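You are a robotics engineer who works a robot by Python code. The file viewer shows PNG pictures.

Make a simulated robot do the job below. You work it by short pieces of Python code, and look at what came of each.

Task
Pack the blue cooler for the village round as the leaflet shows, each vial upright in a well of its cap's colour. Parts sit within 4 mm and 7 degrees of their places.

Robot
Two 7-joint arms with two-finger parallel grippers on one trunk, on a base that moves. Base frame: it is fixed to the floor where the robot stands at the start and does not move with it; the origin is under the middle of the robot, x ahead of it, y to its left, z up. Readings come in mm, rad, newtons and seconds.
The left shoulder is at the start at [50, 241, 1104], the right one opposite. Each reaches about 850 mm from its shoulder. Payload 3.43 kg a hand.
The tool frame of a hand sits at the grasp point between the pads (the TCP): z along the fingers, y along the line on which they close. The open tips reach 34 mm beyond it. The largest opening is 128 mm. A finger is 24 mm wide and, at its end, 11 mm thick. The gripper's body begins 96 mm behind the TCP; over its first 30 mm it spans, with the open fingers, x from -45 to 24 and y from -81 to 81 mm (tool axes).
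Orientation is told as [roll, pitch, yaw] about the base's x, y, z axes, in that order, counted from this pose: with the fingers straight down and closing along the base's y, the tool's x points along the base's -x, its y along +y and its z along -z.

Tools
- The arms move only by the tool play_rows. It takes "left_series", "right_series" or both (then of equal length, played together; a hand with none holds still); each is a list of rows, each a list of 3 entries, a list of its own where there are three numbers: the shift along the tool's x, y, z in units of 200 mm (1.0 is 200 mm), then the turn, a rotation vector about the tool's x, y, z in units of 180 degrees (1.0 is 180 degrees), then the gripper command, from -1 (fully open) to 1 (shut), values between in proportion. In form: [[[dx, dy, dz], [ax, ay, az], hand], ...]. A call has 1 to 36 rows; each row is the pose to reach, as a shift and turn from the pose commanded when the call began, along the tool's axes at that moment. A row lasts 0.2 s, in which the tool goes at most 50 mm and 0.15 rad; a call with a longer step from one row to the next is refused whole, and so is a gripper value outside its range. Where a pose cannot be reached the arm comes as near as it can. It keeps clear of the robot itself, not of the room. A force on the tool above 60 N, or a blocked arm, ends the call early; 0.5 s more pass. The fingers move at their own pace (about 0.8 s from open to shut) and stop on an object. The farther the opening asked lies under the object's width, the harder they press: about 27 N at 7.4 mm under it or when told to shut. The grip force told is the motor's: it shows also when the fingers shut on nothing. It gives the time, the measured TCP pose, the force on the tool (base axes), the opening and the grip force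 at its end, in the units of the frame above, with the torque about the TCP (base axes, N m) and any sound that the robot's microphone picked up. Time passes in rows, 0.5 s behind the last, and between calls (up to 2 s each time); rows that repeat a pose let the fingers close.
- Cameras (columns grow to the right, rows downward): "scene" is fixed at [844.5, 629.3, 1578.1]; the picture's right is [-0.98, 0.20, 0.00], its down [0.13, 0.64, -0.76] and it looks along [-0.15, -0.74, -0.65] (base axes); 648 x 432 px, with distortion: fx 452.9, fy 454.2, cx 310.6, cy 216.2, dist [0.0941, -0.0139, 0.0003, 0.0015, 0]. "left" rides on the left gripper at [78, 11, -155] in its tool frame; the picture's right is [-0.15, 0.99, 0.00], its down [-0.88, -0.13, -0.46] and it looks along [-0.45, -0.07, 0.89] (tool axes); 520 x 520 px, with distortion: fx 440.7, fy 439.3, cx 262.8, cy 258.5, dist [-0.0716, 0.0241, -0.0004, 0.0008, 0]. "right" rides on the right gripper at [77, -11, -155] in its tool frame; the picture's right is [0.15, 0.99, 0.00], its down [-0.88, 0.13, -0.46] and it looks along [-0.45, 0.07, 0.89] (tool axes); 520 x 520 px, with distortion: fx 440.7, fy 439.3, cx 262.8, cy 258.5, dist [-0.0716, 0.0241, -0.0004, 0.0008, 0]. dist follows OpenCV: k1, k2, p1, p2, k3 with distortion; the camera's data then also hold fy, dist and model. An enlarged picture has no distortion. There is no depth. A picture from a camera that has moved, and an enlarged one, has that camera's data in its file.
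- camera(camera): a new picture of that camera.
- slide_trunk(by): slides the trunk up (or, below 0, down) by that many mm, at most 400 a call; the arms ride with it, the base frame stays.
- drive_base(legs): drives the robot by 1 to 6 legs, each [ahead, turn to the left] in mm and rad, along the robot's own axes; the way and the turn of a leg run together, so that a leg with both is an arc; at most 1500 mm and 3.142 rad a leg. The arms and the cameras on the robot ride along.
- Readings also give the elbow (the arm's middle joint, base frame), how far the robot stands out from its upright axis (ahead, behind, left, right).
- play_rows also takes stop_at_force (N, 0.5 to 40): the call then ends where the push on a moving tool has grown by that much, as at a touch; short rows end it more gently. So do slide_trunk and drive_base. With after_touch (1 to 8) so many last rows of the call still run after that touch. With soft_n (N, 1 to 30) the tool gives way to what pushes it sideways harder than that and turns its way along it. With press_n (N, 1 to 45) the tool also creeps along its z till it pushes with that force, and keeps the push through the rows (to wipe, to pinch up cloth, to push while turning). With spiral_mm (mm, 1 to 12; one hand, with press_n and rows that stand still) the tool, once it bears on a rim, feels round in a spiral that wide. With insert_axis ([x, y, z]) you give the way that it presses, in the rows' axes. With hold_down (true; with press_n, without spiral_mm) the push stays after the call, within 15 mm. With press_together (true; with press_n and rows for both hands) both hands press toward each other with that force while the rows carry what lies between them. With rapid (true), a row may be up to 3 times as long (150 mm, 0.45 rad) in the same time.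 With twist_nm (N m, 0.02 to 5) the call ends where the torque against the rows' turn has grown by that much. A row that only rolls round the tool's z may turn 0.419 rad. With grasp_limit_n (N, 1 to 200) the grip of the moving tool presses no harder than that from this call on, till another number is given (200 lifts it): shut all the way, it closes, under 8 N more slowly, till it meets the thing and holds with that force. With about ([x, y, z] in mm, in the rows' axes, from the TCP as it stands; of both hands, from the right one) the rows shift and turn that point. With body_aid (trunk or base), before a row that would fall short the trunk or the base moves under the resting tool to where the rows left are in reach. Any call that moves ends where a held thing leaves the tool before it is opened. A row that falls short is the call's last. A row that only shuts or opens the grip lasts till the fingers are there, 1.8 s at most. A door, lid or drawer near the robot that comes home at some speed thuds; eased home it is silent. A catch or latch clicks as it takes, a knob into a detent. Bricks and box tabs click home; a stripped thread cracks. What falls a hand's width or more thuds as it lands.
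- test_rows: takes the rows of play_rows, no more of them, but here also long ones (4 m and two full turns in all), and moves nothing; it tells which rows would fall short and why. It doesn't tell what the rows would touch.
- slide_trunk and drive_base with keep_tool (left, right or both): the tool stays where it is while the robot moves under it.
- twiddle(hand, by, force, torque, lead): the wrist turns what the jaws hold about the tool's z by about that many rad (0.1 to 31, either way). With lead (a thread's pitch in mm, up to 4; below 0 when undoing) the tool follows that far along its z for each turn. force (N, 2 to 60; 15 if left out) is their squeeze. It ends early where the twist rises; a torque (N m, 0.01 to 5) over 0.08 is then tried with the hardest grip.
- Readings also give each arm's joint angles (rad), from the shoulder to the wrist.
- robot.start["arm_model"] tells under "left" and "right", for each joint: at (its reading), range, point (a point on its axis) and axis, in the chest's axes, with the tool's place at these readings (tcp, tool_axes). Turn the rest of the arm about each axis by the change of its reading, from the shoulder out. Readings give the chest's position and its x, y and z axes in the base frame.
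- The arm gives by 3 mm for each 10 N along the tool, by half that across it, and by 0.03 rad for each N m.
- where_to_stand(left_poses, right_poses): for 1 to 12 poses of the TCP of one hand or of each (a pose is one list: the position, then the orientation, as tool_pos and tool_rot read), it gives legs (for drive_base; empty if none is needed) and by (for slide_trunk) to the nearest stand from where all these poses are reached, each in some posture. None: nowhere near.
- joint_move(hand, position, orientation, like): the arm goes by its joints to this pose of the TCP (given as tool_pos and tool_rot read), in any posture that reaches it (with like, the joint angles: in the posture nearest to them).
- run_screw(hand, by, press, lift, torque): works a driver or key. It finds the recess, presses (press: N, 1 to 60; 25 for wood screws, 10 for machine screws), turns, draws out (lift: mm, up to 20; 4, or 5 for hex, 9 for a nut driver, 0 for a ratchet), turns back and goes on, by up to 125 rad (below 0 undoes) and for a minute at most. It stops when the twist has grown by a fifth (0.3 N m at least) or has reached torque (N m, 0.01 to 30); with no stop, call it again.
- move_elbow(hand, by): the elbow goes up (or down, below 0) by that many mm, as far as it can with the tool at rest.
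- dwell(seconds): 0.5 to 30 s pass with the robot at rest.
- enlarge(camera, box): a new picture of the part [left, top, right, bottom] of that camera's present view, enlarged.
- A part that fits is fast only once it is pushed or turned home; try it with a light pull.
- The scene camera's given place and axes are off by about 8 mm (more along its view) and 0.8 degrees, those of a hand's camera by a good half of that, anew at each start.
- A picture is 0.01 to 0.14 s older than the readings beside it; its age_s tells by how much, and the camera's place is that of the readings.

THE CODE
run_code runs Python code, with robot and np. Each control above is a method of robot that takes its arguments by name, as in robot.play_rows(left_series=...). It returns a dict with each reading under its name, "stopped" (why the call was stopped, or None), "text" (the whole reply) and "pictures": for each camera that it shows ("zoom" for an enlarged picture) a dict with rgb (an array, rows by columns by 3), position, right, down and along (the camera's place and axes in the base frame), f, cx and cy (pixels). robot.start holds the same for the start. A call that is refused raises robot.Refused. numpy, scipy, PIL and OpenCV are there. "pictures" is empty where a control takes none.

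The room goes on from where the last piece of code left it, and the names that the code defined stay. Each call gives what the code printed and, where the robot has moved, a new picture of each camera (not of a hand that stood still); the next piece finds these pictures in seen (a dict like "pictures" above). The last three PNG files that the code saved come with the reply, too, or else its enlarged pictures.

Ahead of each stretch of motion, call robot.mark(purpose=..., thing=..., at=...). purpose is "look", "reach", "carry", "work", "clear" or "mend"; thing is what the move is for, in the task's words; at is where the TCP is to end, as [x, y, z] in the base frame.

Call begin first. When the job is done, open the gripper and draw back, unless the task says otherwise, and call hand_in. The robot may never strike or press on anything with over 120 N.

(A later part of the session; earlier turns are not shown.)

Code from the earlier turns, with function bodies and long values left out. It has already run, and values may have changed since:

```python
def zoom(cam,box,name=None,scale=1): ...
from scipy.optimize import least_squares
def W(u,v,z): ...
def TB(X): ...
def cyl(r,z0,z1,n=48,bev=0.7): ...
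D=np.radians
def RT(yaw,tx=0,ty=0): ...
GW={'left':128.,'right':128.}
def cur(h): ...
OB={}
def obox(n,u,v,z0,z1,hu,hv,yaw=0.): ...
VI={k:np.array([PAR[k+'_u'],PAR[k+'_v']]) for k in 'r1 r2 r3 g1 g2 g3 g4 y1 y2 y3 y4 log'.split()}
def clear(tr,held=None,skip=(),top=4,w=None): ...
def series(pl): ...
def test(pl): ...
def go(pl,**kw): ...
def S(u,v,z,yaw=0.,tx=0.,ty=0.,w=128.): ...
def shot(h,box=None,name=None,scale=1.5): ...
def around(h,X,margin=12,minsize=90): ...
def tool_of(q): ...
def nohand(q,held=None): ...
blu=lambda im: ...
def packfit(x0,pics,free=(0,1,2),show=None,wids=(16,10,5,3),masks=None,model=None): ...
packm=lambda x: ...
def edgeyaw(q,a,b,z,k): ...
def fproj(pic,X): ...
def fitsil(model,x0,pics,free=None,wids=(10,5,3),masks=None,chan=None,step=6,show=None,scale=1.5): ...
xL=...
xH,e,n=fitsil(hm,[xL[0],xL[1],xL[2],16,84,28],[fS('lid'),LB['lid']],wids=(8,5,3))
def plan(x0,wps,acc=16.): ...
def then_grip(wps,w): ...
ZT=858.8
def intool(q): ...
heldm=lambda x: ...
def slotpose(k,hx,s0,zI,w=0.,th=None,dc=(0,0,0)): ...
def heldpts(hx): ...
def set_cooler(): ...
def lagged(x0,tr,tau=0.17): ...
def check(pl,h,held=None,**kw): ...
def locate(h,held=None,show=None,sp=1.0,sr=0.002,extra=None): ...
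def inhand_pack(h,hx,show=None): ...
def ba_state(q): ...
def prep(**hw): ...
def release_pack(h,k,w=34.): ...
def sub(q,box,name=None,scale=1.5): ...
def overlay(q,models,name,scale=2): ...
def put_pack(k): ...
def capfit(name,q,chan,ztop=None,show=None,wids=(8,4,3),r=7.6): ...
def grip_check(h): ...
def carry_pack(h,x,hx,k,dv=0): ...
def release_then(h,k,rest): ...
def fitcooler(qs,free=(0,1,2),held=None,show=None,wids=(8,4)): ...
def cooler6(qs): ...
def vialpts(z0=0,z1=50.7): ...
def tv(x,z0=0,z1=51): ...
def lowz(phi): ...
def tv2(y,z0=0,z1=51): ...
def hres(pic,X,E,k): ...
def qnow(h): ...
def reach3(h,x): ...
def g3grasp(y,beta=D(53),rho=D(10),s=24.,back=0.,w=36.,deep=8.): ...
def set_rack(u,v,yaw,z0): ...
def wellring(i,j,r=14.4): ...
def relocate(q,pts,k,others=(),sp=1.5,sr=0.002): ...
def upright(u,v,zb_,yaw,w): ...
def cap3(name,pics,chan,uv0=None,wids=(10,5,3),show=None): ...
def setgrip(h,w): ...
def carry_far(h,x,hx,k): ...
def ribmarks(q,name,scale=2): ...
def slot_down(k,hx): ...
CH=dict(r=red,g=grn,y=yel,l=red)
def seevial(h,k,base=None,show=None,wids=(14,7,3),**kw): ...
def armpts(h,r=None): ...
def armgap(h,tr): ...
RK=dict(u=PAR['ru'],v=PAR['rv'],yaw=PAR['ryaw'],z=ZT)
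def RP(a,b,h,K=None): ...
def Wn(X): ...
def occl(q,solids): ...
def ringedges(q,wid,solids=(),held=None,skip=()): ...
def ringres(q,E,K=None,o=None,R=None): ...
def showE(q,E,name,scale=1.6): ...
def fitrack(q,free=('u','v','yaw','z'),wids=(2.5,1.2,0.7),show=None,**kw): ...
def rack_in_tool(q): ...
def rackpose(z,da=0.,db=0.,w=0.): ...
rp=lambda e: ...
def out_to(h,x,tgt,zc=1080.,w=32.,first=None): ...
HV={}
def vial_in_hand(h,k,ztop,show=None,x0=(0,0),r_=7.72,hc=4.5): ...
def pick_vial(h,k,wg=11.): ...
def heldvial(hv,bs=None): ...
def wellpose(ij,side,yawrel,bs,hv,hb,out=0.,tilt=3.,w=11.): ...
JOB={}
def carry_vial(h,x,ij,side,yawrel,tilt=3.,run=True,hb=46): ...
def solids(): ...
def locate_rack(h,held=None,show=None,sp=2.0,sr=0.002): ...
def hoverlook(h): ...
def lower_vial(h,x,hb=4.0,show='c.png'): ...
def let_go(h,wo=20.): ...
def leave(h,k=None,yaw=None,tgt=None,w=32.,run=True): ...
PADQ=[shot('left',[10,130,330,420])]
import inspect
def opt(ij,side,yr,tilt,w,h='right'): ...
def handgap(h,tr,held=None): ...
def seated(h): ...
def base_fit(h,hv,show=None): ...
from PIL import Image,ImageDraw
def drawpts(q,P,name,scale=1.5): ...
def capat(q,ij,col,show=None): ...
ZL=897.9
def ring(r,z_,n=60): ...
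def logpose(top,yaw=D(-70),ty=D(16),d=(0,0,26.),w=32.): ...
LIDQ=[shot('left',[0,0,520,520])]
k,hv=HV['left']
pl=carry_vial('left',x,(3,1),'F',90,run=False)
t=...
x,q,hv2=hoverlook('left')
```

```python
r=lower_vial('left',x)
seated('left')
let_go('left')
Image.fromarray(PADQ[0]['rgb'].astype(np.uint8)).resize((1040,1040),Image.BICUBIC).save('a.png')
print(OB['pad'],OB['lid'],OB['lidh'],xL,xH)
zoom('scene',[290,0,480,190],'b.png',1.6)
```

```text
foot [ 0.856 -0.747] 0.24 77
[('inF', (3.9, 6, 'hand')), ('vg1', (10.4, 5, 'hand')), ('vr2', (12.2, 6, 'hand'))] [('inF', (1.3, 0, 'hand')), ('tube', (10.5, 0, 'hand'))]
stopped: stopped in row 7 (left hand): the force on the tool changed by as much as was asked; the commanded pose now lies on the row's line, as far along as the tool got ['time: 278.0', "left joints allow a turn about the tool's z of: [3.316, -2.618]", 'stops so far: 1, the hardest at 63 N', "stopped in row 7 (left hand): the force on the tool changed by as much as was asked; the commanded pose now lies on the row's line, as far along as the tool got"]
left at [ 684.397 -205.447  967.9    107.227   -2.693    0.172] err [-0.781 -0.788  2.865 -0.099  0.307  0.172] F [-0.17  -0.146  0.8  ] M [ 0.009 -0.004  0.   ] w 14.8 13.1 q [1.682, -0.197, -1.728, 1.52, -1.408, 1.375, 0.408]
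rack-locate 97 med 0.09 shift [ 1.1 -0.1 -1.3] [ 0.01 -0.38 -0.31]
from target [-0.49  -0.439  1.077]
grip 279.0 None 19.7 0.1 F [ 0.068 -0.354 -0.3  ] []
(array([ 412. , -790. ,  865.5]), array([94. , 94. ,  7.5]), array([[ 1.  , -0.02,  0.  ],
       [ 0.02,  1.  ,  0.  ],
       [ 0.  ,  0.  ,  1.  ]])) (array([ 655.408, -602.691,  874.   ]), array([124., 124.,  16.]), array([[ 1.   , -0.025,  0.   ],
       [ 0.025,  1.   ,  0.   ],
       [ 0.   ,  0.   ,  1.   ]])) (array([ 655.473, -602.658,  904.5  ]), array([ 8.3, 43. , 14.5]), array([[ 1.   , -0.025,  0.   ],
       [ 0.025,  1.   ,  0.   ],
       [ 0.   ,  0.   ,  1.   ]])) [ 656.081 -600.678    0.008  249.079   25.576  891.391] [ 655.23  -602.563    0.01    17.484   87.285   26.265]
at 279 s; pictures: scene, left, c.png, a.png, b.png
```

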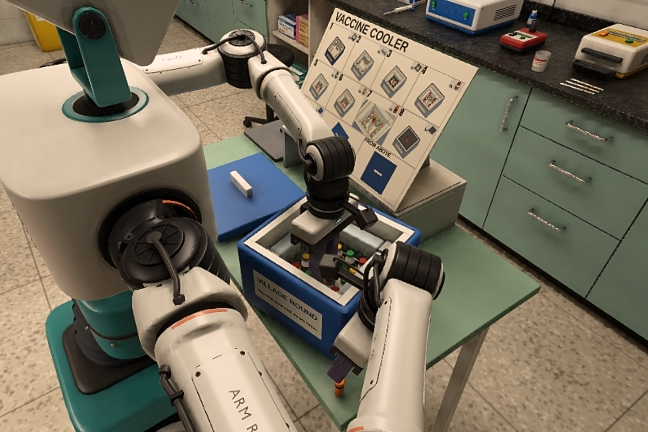

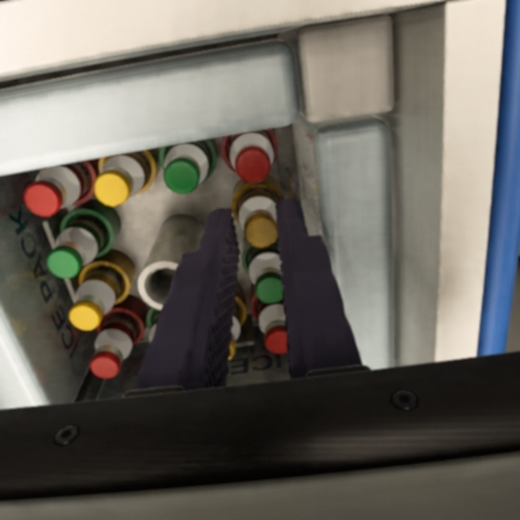

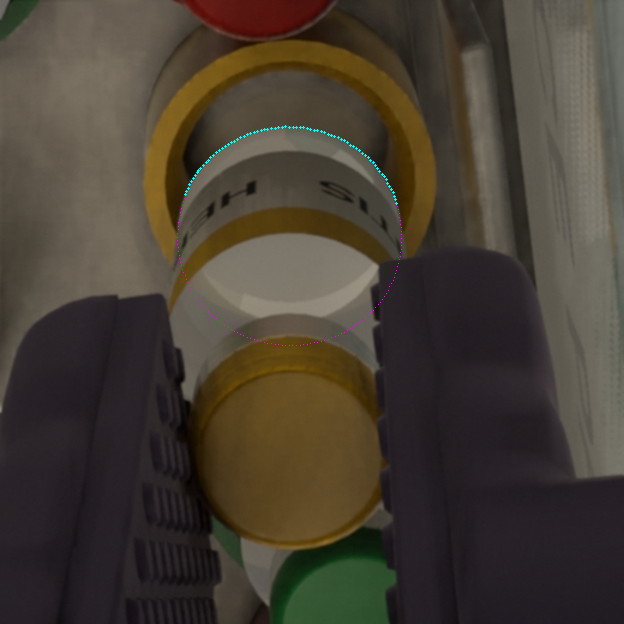

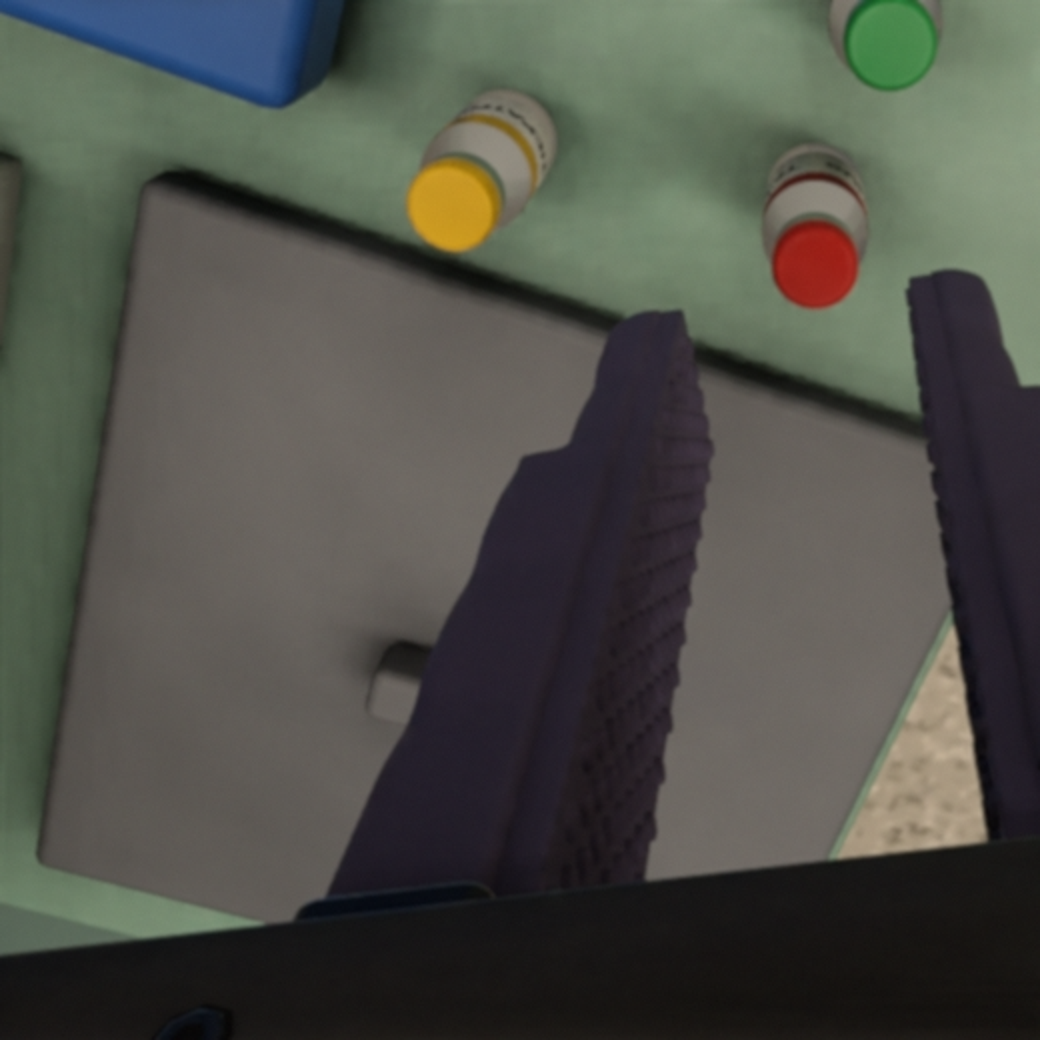

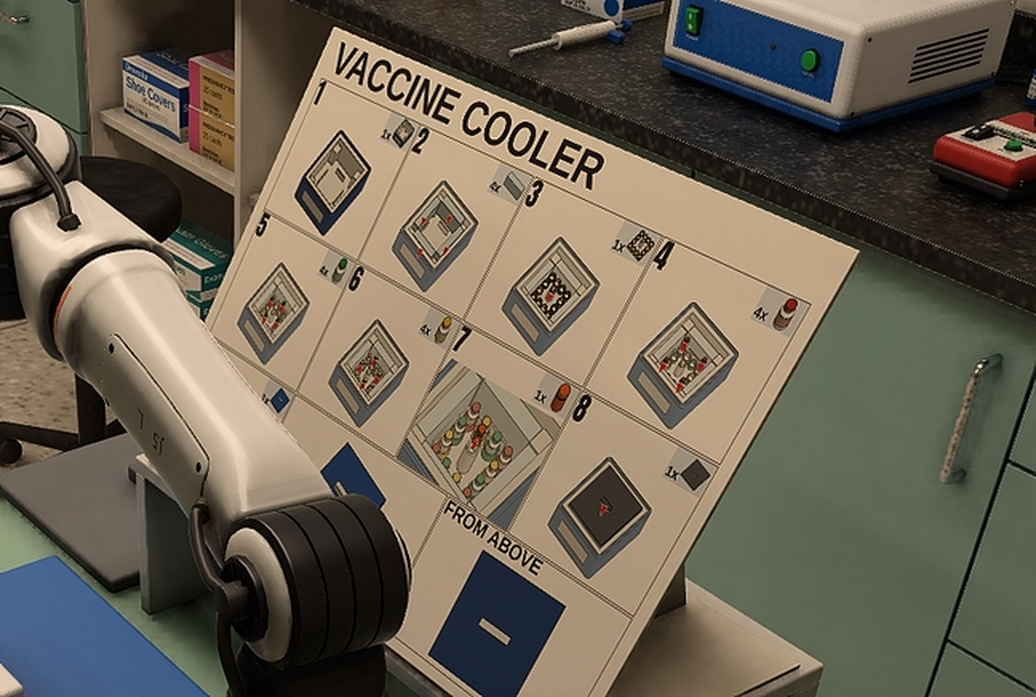

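```python
obox('padh',412,-791,873,895,5.5,23,0.015)
def padpose(top,yaw=D(90),ty=0.,d=(0,0,17.),w=32.): return logpose(top,yaw,ty,d,w)
for ty in (0,4,8,12):
    xp=padpose([412,-791,894],ty=D(ty))
    out=[]
    for dz in (0,60,120,180):
        x_=xp.copy();x_[2]+=dz;out.append((clear([x_],skip=['pad','padh','table'],top=1)[0],reach3('left',x_)[0],reach3('left',x_)[1][3]))
    print(ty,out)
x=cur('left');z=zoom('scene',[270,140,400,260],'a.png',1.5)
```

```text
0 [(('board', (4.3, 0, 'hand')), np.float64(0.0), np.float64(0.65)), (('board', (3.7, 0, 'hand')), np.float64(0.0), np.float64(0.71)), (('board', (3.7, 0, 'hand')), np.float64(0.0), np.float64(0.69)), (('board', (18.1, 0, 'hand')), np.float64(0.0), np.float64(0.59))]
4 [(('board', (15.9, 0, 'hand')), np.float64(0.0), np.float64(0.56)), (('board', (15.2, 0, 'hand')), np.float64(0.0), np.float64(0.63)), (('board', (14.5, 0, 'hand')), np.float64(0.0), np.float64(0.61)), (('board', (25.8, 0, 'hand')), np.float64(0.0), np.float64(0.49))]
8 [(('board', (27.3, 0, 'hand')), np.float64(0.0), np.float64(0.43)), (('board', (26.6, 0, 'hand')), np.float64(0.0), np.float64(0.52)), (('board', (25.9, 0, 'hand')), np.float64(0.0), np.float64(0.5)), (('board', (35.7, 0, 'hand')), np.float64(0.0), np.float64(0.34))]
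12 [(('board', (39.1, 0, 'hand')), np.float64(0.5), np.float64(0.13)), (('board', (38.5, 0, 'hand')), np.float64(0.0), np.float64(0.37)), (('board', (37.8, 0, 'hand')), np.float64(0.0), np.float64(0.34)), (('board', (46.6, 0, 'hand')), np.float64(2.7), np.float64(0.13))]
at 279 s; pictures: a.png
```

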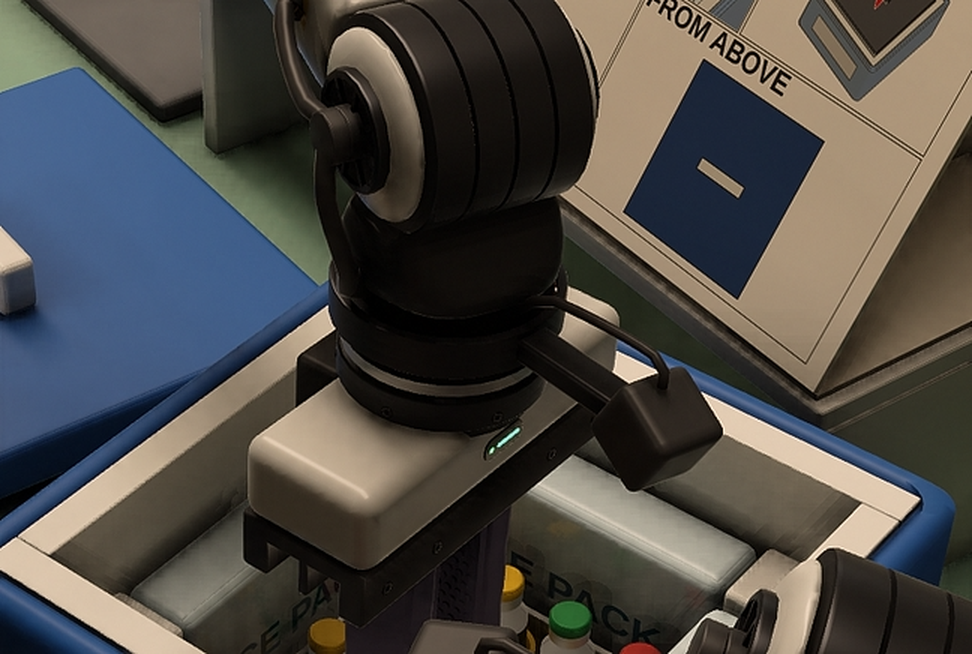

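```python
x,q=locate_rack('left')
xp=padpose([412,-792,894],yaw=D(91),ty=D(3));hp_=xp.copy();hp_[2]+=62
zt=TB(RT(*x[3:6])[:,2]);b=x.copy();b[:3]-=zt*(1080-x[2])
m=S(590,-770,1070,D(95),0,D(2),w=32);t=hp_.copy();t[2]+=40
pl=prep(left=(x,[(b,28,38),(m,130,46),(t,30,42),(hp_,0,30)]))
c=clear(lagged(*pl['left']),top=9);print(c,armgap('left',pl['left'][1]),handgap('left',pl['left'][1]));test(pl)
```

```text
rack-locate 95 med 0.09 shift [ 1.1  0.  -1. ] [ 0.03 -0.39 -0.32]
[('vy1', (0.1, 53, 'hand')), ('inF', (2.1, 52, 'hand')), ('tube', (9.6, 0, 'hand')), ('vg1', (10.3, 54, 'hand')), ('board', (11.2, 94, 'hand')), ('vr2', (12.3, 0, 'hand')), ('vg3', (12.3, 54, 'hand')), ('ribF', (20.9, 52, 'hand')), ('well31', (26.2, 52, 'hand'))] 15 14
rows 23 | every row is in reach
at 279 s; pictures: scene, 648_zoom.png
```

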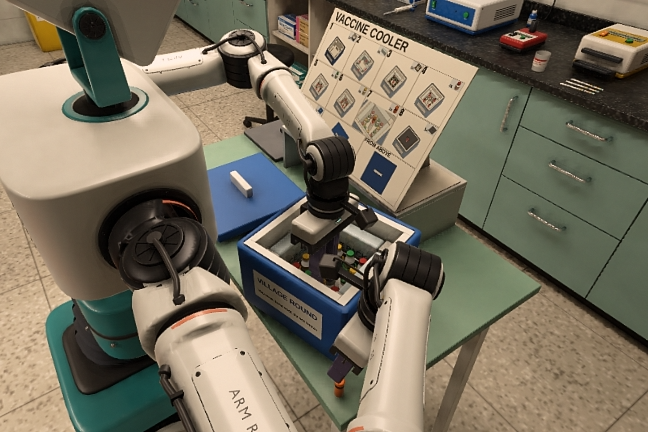

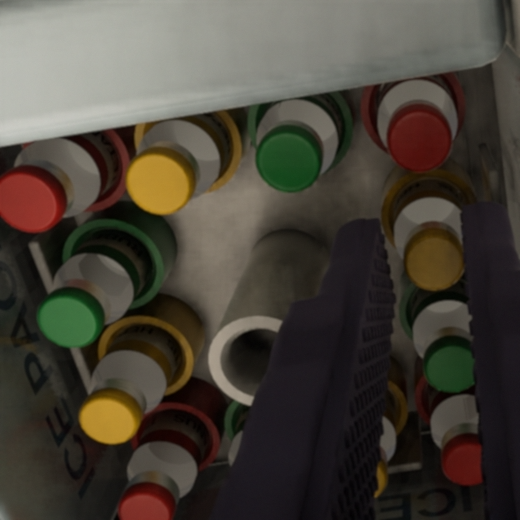

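```python
hp_[1]-=6;m[1]=-795;t=hp_.copy();t[2]+=40
pl=prep(left=(x,[(b,28,38),(m,130,46),(t,30,42),(hp_,0,30)]))
c=clear(lagged(*pl['left']),top=9);print([k_ for k_ in c if k_[0]=='board']);test(pl)
robot.mark(purpose='reach',thing='dark grey pad',at=W(*xp[:3]).tolist())
r=go(pl)
x=cur('right');z=shot('right',around('right',W(*VI['log'],ZL)[None],minsize=90))
CH_o=CH['r']
xl_,e,n=fitsil(lambda x:cyl(x[2],ZL-8,ZL)+W(x[0],x[1],0),[*VI['log'],8.],[z],wids=(30,14,7,3),chan=CH_o,step=3,masks=[nohand(z)],show='a.png');print(xl_,e,n,VI['log'])
zoom('scene',[305,345,375,405],'b.png',1.2)
```

```text
[('board', (19.1, 99, 'hand'))]
rows 24 | every row is in reach
stopped: None ['time: 284.3', "left joints allow a turn about the tool's z of: [1.396, -4.538]", 'stops so far: 1, the hardest at 63 N']
left at [ 411.134 -798.405  976.1     90.799    0.458    2.979] err [-0.882  0.484  3.123 -0.201  0.458 -0.021] F [-0.015  0.223  0.   ] M [-0.058 -0.008  0.02 ] w 31.9 0.2 q [1.553, 0.691, -1.58, 0.623, -1.51, 1.545, -1.639]
[760.993 -43.484   8.025] 0.18124441794867607 163 [760.518 -43.419]
at 284 s; pictures: scene, left, a.png, b.png
```

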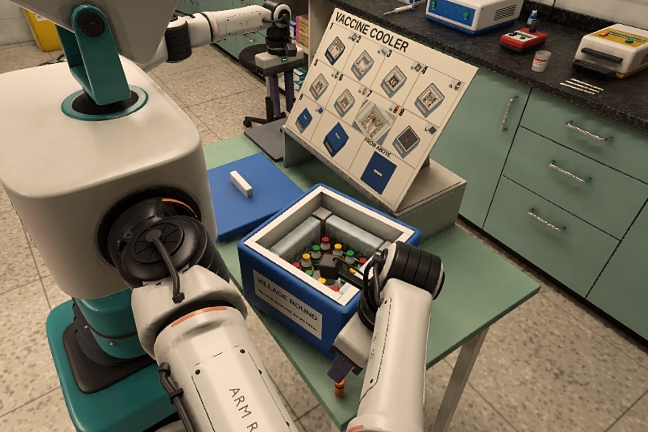

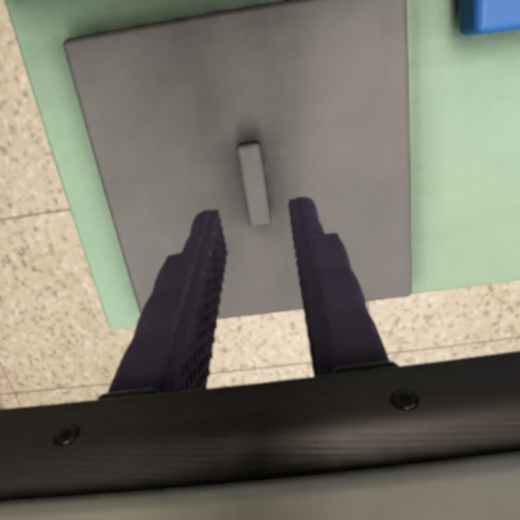

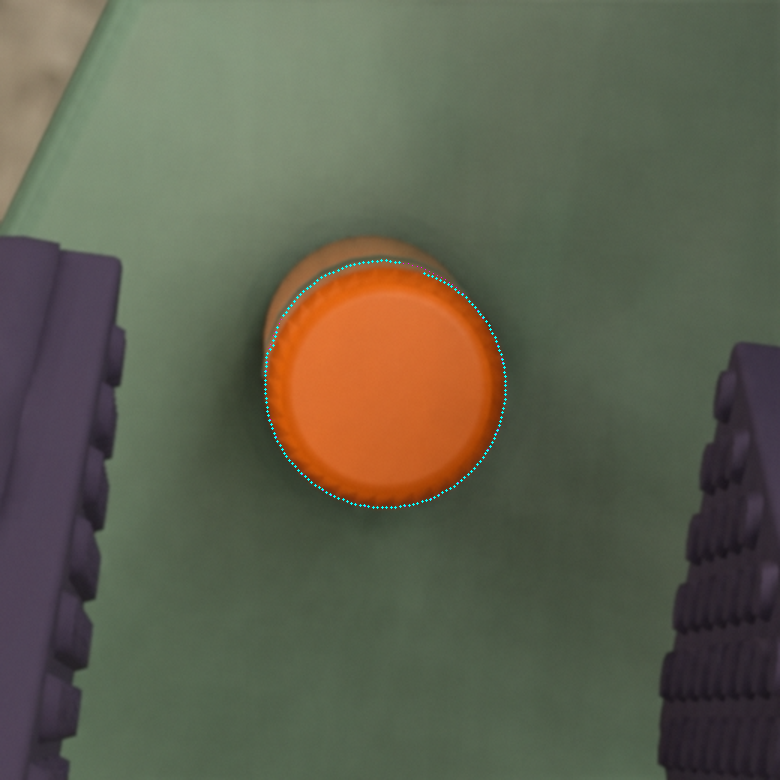

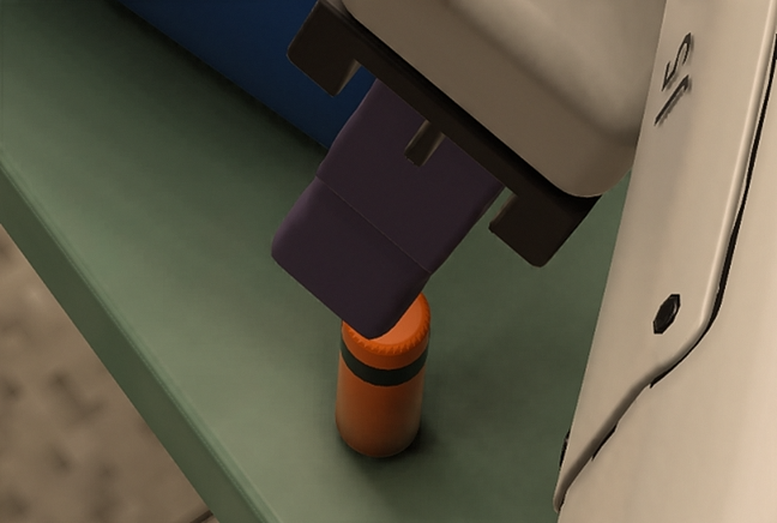

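```python
zoom('scene',[345,90,405,145],'b.png',1.4)
x=cur('right');xg=logpose([xl_[0],xl_[1],ZL],yaw=x[3],d=(0,0,25.5),w=GW['right']);u=xg.copy();u[2]+=22;v=xg.copy();v[2]+=6
pl=prep(right=(x,then_grip([(u,12,25),(v,0,22),(xg,0,6)],11.5)));print(clear(lagged(*pl['right']),skip=['log']));test(pl)
robot.mark(purpose='reach',thing='orange logger',at=W(*xg[:3]).tolist())
r=go(pl);x=cur('right');zl=shot('right',[205,170,315,280],'a.png',1.4)
```

```text
[('wallF', (15.2, 10, 'hand')), ('wallR', (15.2, 10, 'hand')), ('table', (28.4, 10, 'hand')), ('post11', (51.4, 6, 'hand'))]
rows 6 | every row is in reach
stopped: None ['time: 286.0', "right joints allow a turn about the tool's z of: [4.189, -1.745]", 'stops so far: 1, the hardest at 63 N']
right at [757.94  -37.306 922.5   -70.258   0.167  15.871] err [-0.687 -0.44   0.088  0.072  0.167 -0.129] F [ 0.277 -0.116 -0.4  ] M [-0.035 -0.007 -0.02 ] w 14.8 8.9 q [1.674, 1.677, -1.984, 2.393, -1.541, 1.269, -1.229]
at 286 s; pictures: scene, right, b.png, a.png
```

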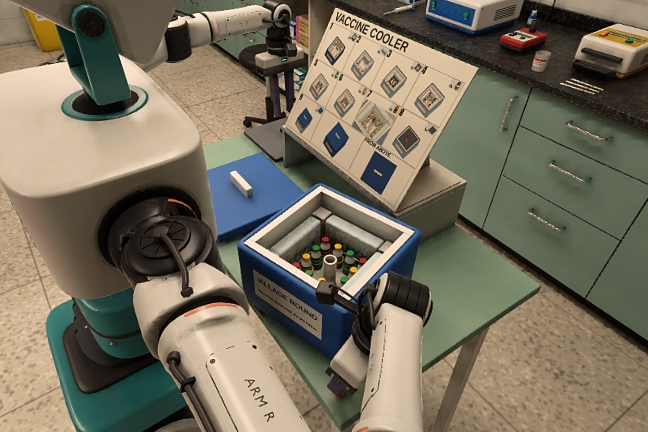

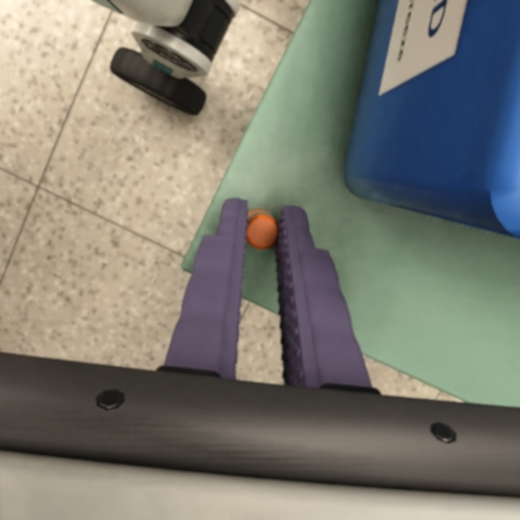

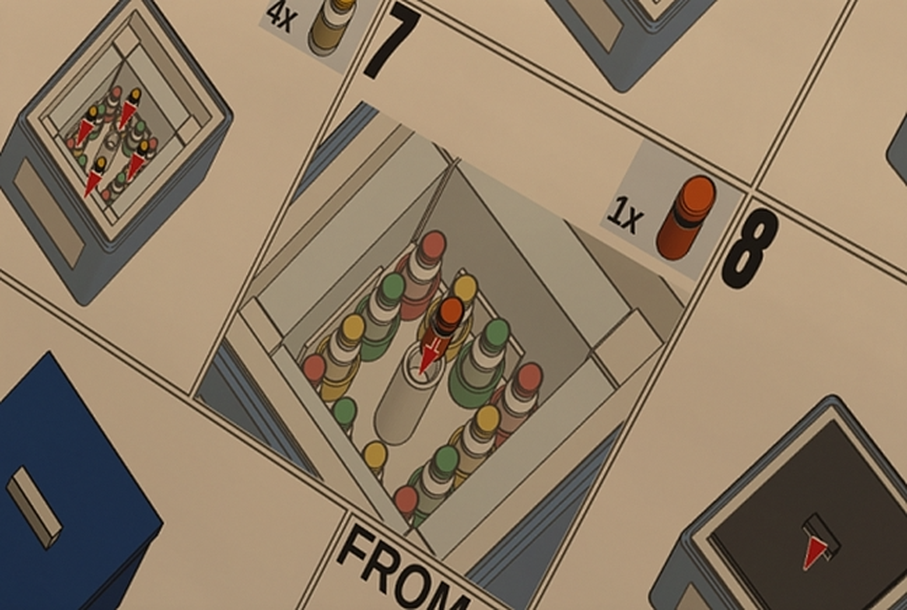

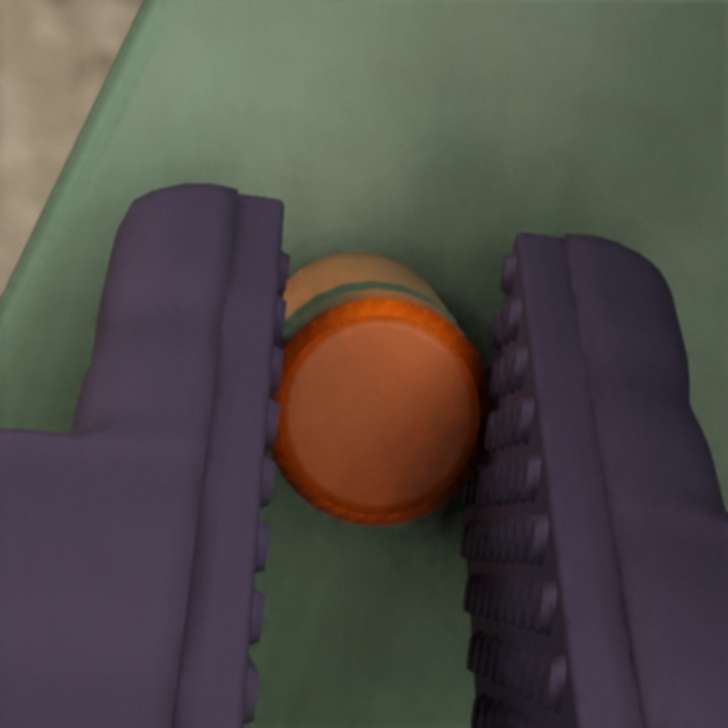

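```python
p0,R0=tool_of(zl);it=intool(zl)
def logm(y): # top (u,v), foot (u,v) at grasp time -> points in the tool frame
    P=np.vstack([cyl(8.,ZL-3.5,ZL,bev=1.5)+W(y[0],y[1],0),cyl(8.,ZT+1.2,ZT+2,bev=.001)+W(y[2],y[3],0),cyl(6.8,ZT,ZT+.1,bev=.001)+W(y[2],y[3],0)]);return (P-p0)@R0
def logfit(it,y0,show=None):
    return fitsil(logm,y0,[it],wids=(10,5,3),masks=[lambda p,n:np.abs(n[:,1])>0.45],step=3,show=show,scale=1.4,chan=CH['r'])
yl,e,n=logfit(it,[*xl_[:2],*xl_[:2]],'a.png');print(yl,e,n)
LT=(W(yl[0],yl[1],ZL)-p0)@R0;LF=(W(yl[2],yl[3],ZT)-p0)@R0;print(LT,LF,np.degrees(np.arctan2(LF-LT,(LF-LT)[2])))
HL=logm(yl);del OB['log']
def tubepose(hb,yaw=D(-72)):
    x_=S(0,0,0,yaw,0,0,GW['right']);ax=(LF-LT)/np.linalg.norm(LF-LT)
    f=least_squares(lambda a:TB(RT(yaw,*a)@ax)[:2],[0,D(16)]);x_[4:6]=f.x
    x_[:3]=RP(0,0,hb)-TB(RT(*x_[3:6])@LF);return x_
hov=tubepose(65.1+16);print(hov,tubepose(38.8),clear([tubepose(38.8)],w=22,top=4))
x=cur('right');up=x.copy();up[2]=1100;up[:2]+=[2,8];top=hov.copy();top[2]=1104
pl=prep(right=(x,[(up,42,40),(top,40,44),(hov,0,30)]));print(clear(lagged(*pl['right']),HL,w=15,skip=['table'],top=5));test(pl)
```

```text
[761.319 -44.21  761.882 -44.122] 0.22889033700590744 115
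[ 0.201  0.231 25.055] [-10.41   -0.238  62.689] [-15.747  -0.714  45.   ]
[ 643.948 -237.448 1029.059   -1.257   -0.015   -0.003   11.5  ] [ 643.948 -237.448  986.759   -1.257   -0.015   -0.003   11.5  ] [('tube', (1.6, 0, 'hand')), ('vy3', (20.7, 0, 'hand')), ('vg2', (20.8, 0, 'hand')), ('vy4', (22.9, 0, 'hand'))]
[('wallR', (5.4, 0, 'hand')), ('wallF', (10.2, 40, 'hand')), ('tube', (16.0, 34, 'held')), ('vg2', (42.5, 34, 'held')), ('vy4', (42.5, 34, 'held'))]
rows 17 | every row is in reach
at 286 s; pictures: scene, a.png
```

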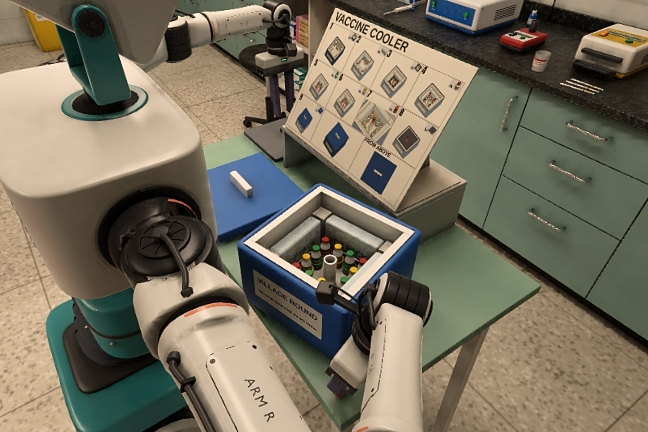

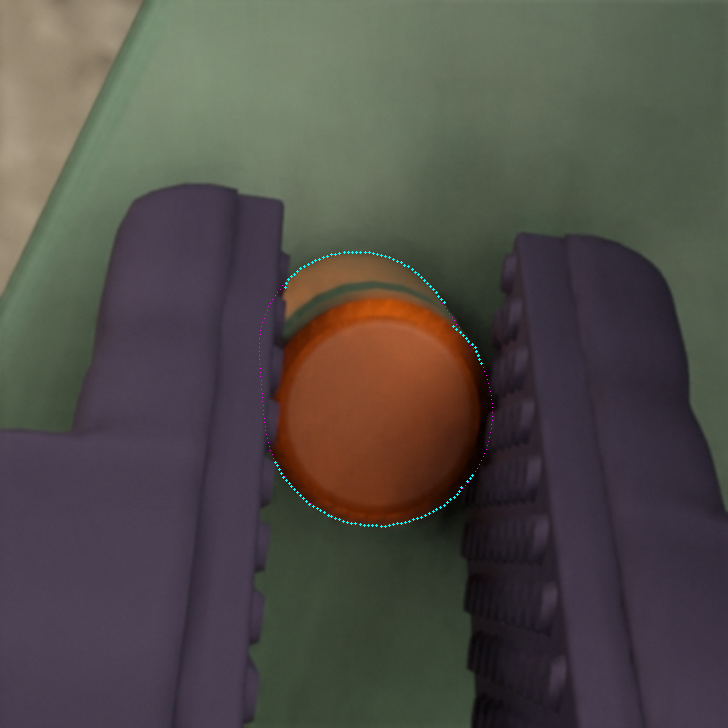

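```python
import types,dis
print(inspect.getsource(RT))
mine={'p0','R0','LT','LF','HL','hov','top','up','G2','nR','ZL','ring','opt','CH_o','xg','xh','xh2','xp','hp_','R','P','c','hh','b','m','t','u','v','z','h','k','g','e','n','it','q','x','r','pl','tr','J','tl','xs','hp','xr','PR','hv','hv2','hv_','bs','x0','xl','xl_','g2m','tg2','c_','ims','im','o','a','u_','v_','qq','i','yw','ty','lean','q_','x_','out','dz','zt','zl','yl','yr','TUBEQ','LIDQ','f'}
def gl(co):
    s={i.argval for i in dis.get_instructions(co) if i.opname in('LOAD_GLOBAL','LOAD_NAME')}
    for k_ in co.co_consts:
        if isinstance(k_,types.CodeType): s|=gl(k_)
    return s
for n_,f_ in list(globals().items()):
    if isinstance(f_,types.FunctionType) and f_.__globals__ is globals():
        s_=gl(f_.__code__)&mine
        if s_: print(n_,s_)
```

```text
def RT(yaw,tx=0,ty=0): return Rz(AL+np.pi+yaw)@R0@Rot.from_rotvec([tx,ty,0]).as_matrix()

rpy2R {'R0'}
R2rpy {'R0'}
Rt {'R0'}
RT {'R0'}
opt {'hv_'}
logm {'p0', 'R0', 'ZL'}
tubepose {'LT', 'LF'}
at 286 s; pictures: none, as the robot has not moved
```

```python
pLg,RLg=p0.copy(),R0.copy();R0=np.diag([-1.,1.,-1.])
def logm(y):
    P=np.vstack([cyl(8.,ZL-3.5,ZL,bev=1.5)+W(y[0],y[1],0),cyl(8.,ZT+1.2,ZT+2,bev=.001)+W(y[2],y[3],0),cyl(6.8,ZT,ZT+.1,bev=.001)+W(y[2],y[3],0)]);return (P-pLg)@RLg
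print(np.degrees(cur('right')[3:6]),np.degrees(cur('left')[3:6]))
x=cur('right');print(np.abs(RT(*x[3:6])-RLg).max())
zl2=shot('right',[205,170,315,280]);print(np.abs(tool_of(zl2)[1]-RLg).max(),tool_of(zl2)[0]-pLg)
hov=tubepose(65.1+16);print(hov,tubepose(38.8),clear([tubepose(38.8)],w=22,top=4))
up=x.copy();up[2]=1100;up[:2]+=[2,8];top=hov.copy();top[2]=1104
pl=prep(right=(x,[(up,42,40),(top,40,44),(hov,0,30)]));print(clear(lagged(*pl['right']),HL,w=15,skip=['table'],top=5));test(pl)
```

```text
[-70.323   0.134  15.903] [90.935  0.358  3.069]
9.551609503333225e-11
0.0 [0. 0. 0.]
[ 646.218 -224.823 1029.059   -1.257   -0.012    0.275   11.5  ] [ 646.218 -224.823  986.759   -1.257   -0.012    0.275   11.5  ] [('tube', (0.8, 0, 'hand')), ('vy1', (20.7, 0, 'hand')), ('vg2', (21.0, 0, 'hand')), ('vg1', (23.3, 0, 'hand'))]
[('tube', (16.0, 28, 'held')), ('wallF', (21.7, 48, 'held')), ('wallR', (21.7, 48, 'held')), ('vg1', (42.5, 28, 'held')), ('vy1', (42.5, 28, 'held'))]
rows 14 | every row is in reach
at 286 s; pictures: scene, 671_zoom.png
```

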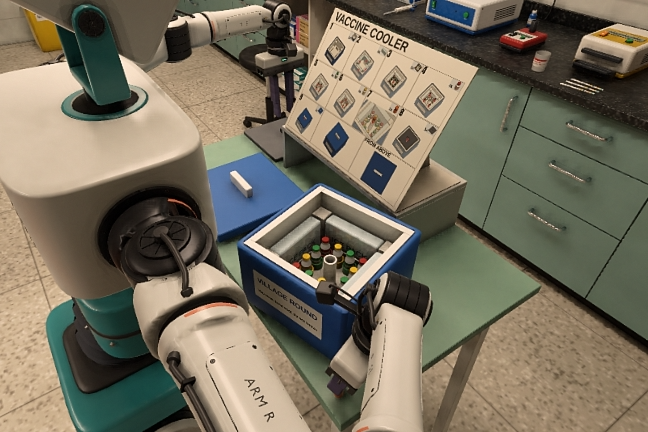

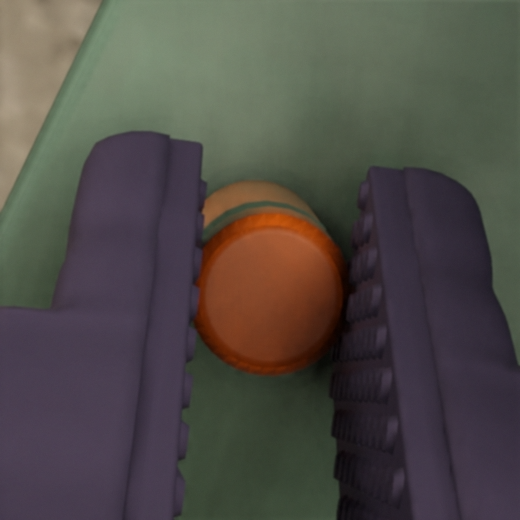

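```python
robot.mark(purpose='carry',thing='orange logger',at=W(*tubepose(39.5)[:3]).tolist())
r=go(pl)
x,q=locate_rack('right',HL,show='a.png')
z=sub(q,[205,160,315,270]);yl2,e,n=logfit(intool(z),yl,'b.png');print(yl2,yl,e,n,'off',(x-hov)[:3],np.degrees((x-hov)[3:6]))
drawpts(z,np.vstack([ring(13,RK['z']+65.1,60),ring(10.25,RK['z']+65.1,60)]),'c.png',1.4)
```

```text
stopped: None ['time: 289.3', "right joints allow a turn about the tool's z of: [4.014, -2.269]", 'stops so far: 1, the hardest at 63 N']
right at [ 645.561 -224.621 1032.7    -71.688   -0.614   15.929] err [-0.657  0.202  3.641  0.312  0.082  0.182] F [ 0.408 -0.062  0.   ] M [ 0.032 -0.002  0.   ] w 14.7 11.4 q [1.822, 0.853, -1.726, 2.121, -1.253, 1.285, -0.654]
rack-locate 244 med 0.22 shift [-0.1  0.7 -1.4] [ 0.02  0.18 -0.22]
[761.465 -44.24  761.877 -44.164] [761.319 -44.21  761.882 -44.122] 0.2676170386813226 120 off [-0.258  0.894  1.167] [ 0.237  0.174 -0.061]
at 289 s; pictures: scene, right, a.png, b.png, c.png
```

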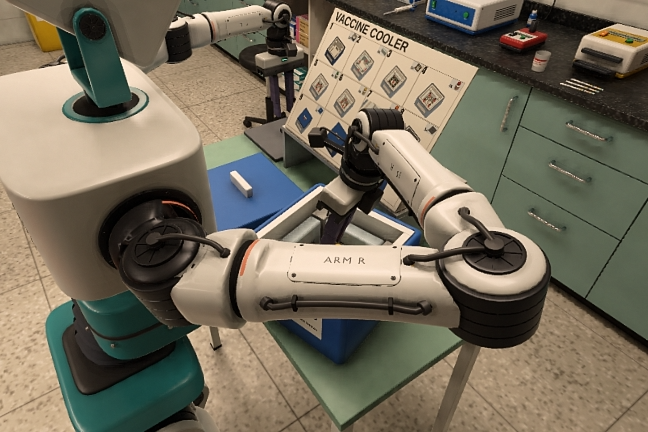

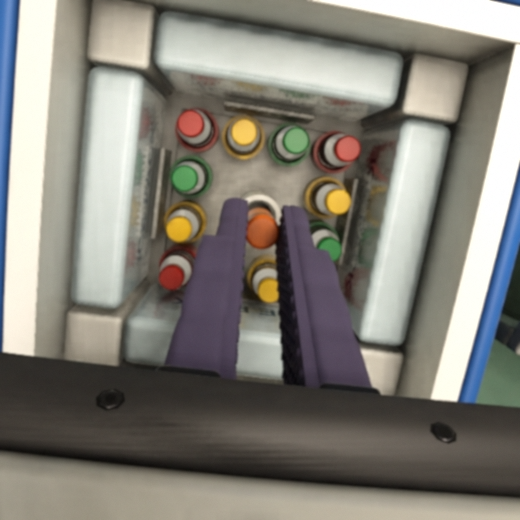

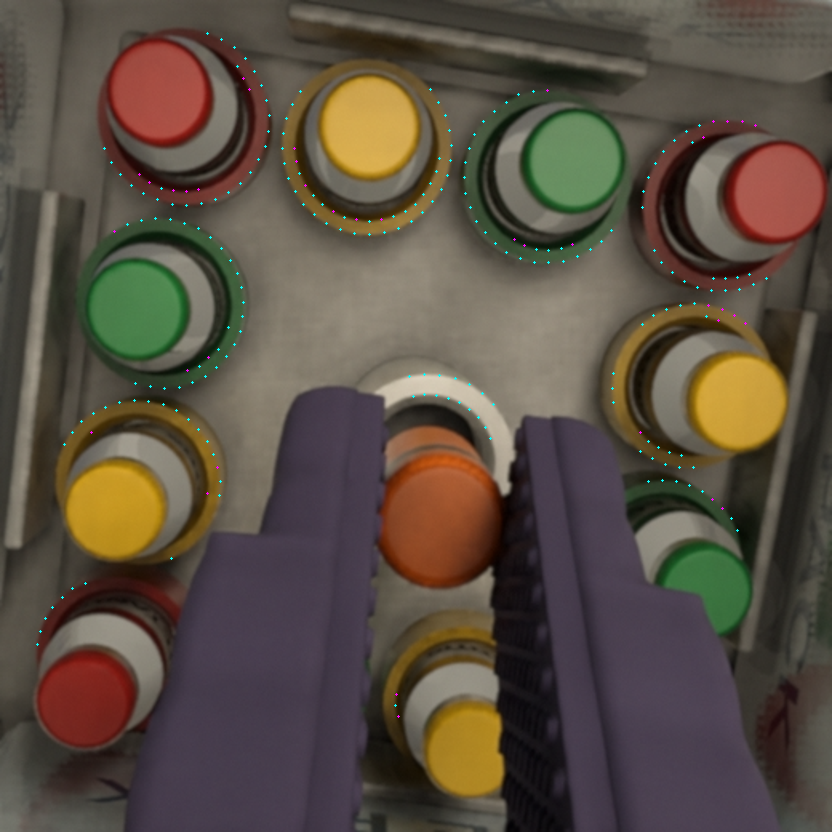

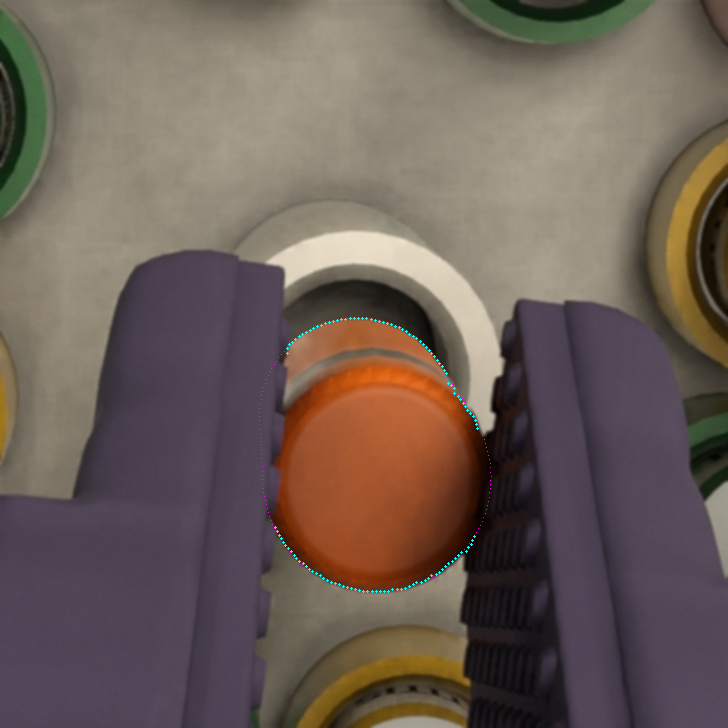

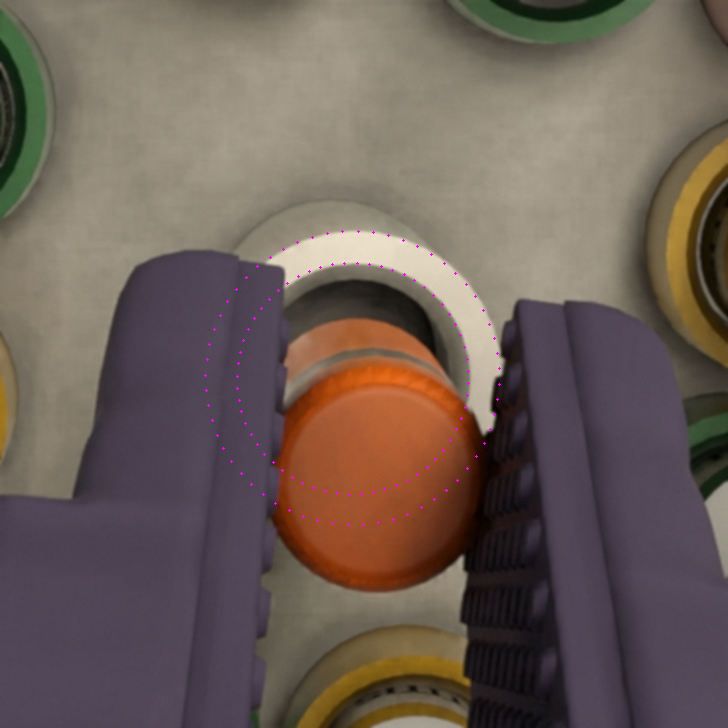

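```python
pl=prep(right=(x,[(tubepose(65.1+6),3,7),(tubepose(65.1-4),2,6),(tubepose(40.3),0,6)]))
r=go(pl,stop_at_force=3)
x,q=locate_rack('right',HL);print('from target',(x-tubepose(40.3))[:3]);z=sub(q,[205,160,315,270],'a.png',1.4)
```

```text
stopped: stopped in row 8 (right hand): the force on the tool changed by as much as was asked; the commanded pose now lies on the row's line, as far along as the tool got ['time: 291.6', "right joints allow a turn about the tool's z of: [3.665, -2.269]", 'stops so far: 1, the hardest at 63 N', "stopped in row 8 (right hand): the force on the tool changed by as much as was asked; the commanded pose now lies on the row's line, as far along as the tool got"]
right at [ 646.551 -225.361  994.2    -72.04    -1.06    16.101] err [ 0.333 -0.539  5.941 -0.04  -0.364  0.355] F [ 0.723 -0.086  0.5  ] M [0.034 0.029 0.03 ] w 14.7 10.0 q [1.754, 0.852, -1.792, 2.136, -1.36, 1.197, -0.642]
rack-locate 221 med 0.24 shift [ 0.   0.9 -1.9] [ 0.   -0.   -0.01]
from target [0.409 0.152 2.924]
at 292 s; pictures: scene, right, a.png
```

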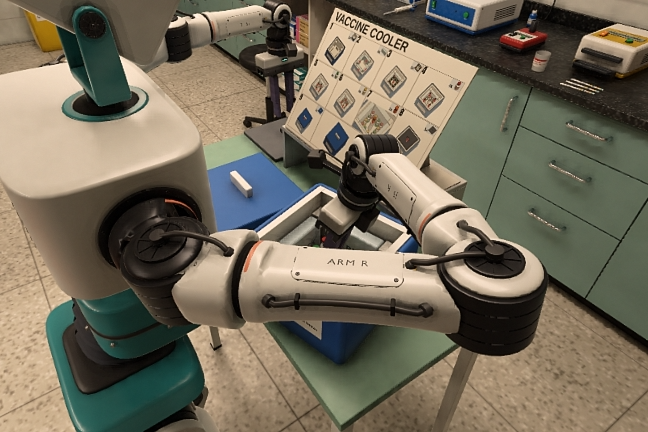

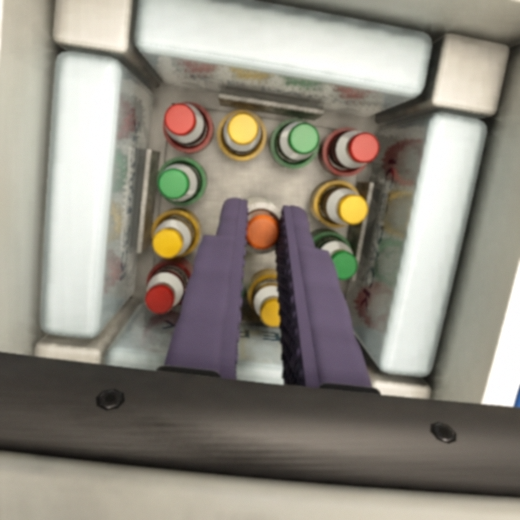

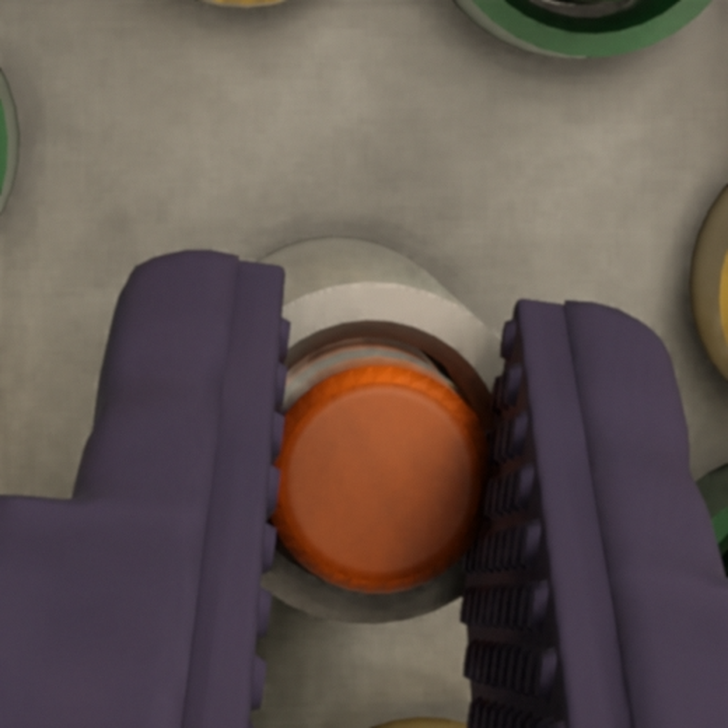

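```python
rest=S(640,30,1085,D(-60),0,D(4),w=40)
robot.mark(purpose='clear',thing='orange logger',at=W(*rest[:3]).tolist())
r=setgrip('right',28.)
x,q=locate_rack('right',HL);z=sub(q,[205,160,315,270])
c=RP(0,0,0)
y_,e,n=fitsil(lambda y:cyl(8.,y[2]-3.5,y[2],bev=1.5)+W(y[0],y[1],0),[c[0],c[1],RK['z']+79],[z],wids=(14,7,3),chan=CH['r'],step=3,masks=[lambda p,n:n[:,1]>-0.5],show='a.png');print(y_-c,e,n)
zoom('scene',[300,215,370,285],'b.png',1.4)
```

```text
grip 292.4 None 27.6 0.0 F [-0.086 -0.723 -0.2  ] []
rack-locate 249 med 0.22 shift [ 0.3  0.8 -1.6] [ 0.06 -0.12 -0.11]
[ 0.622 -0.125 84.02 ] 0.28691394473457876 115
at 292 s; pictures: scene, right, a.png, b.png
```

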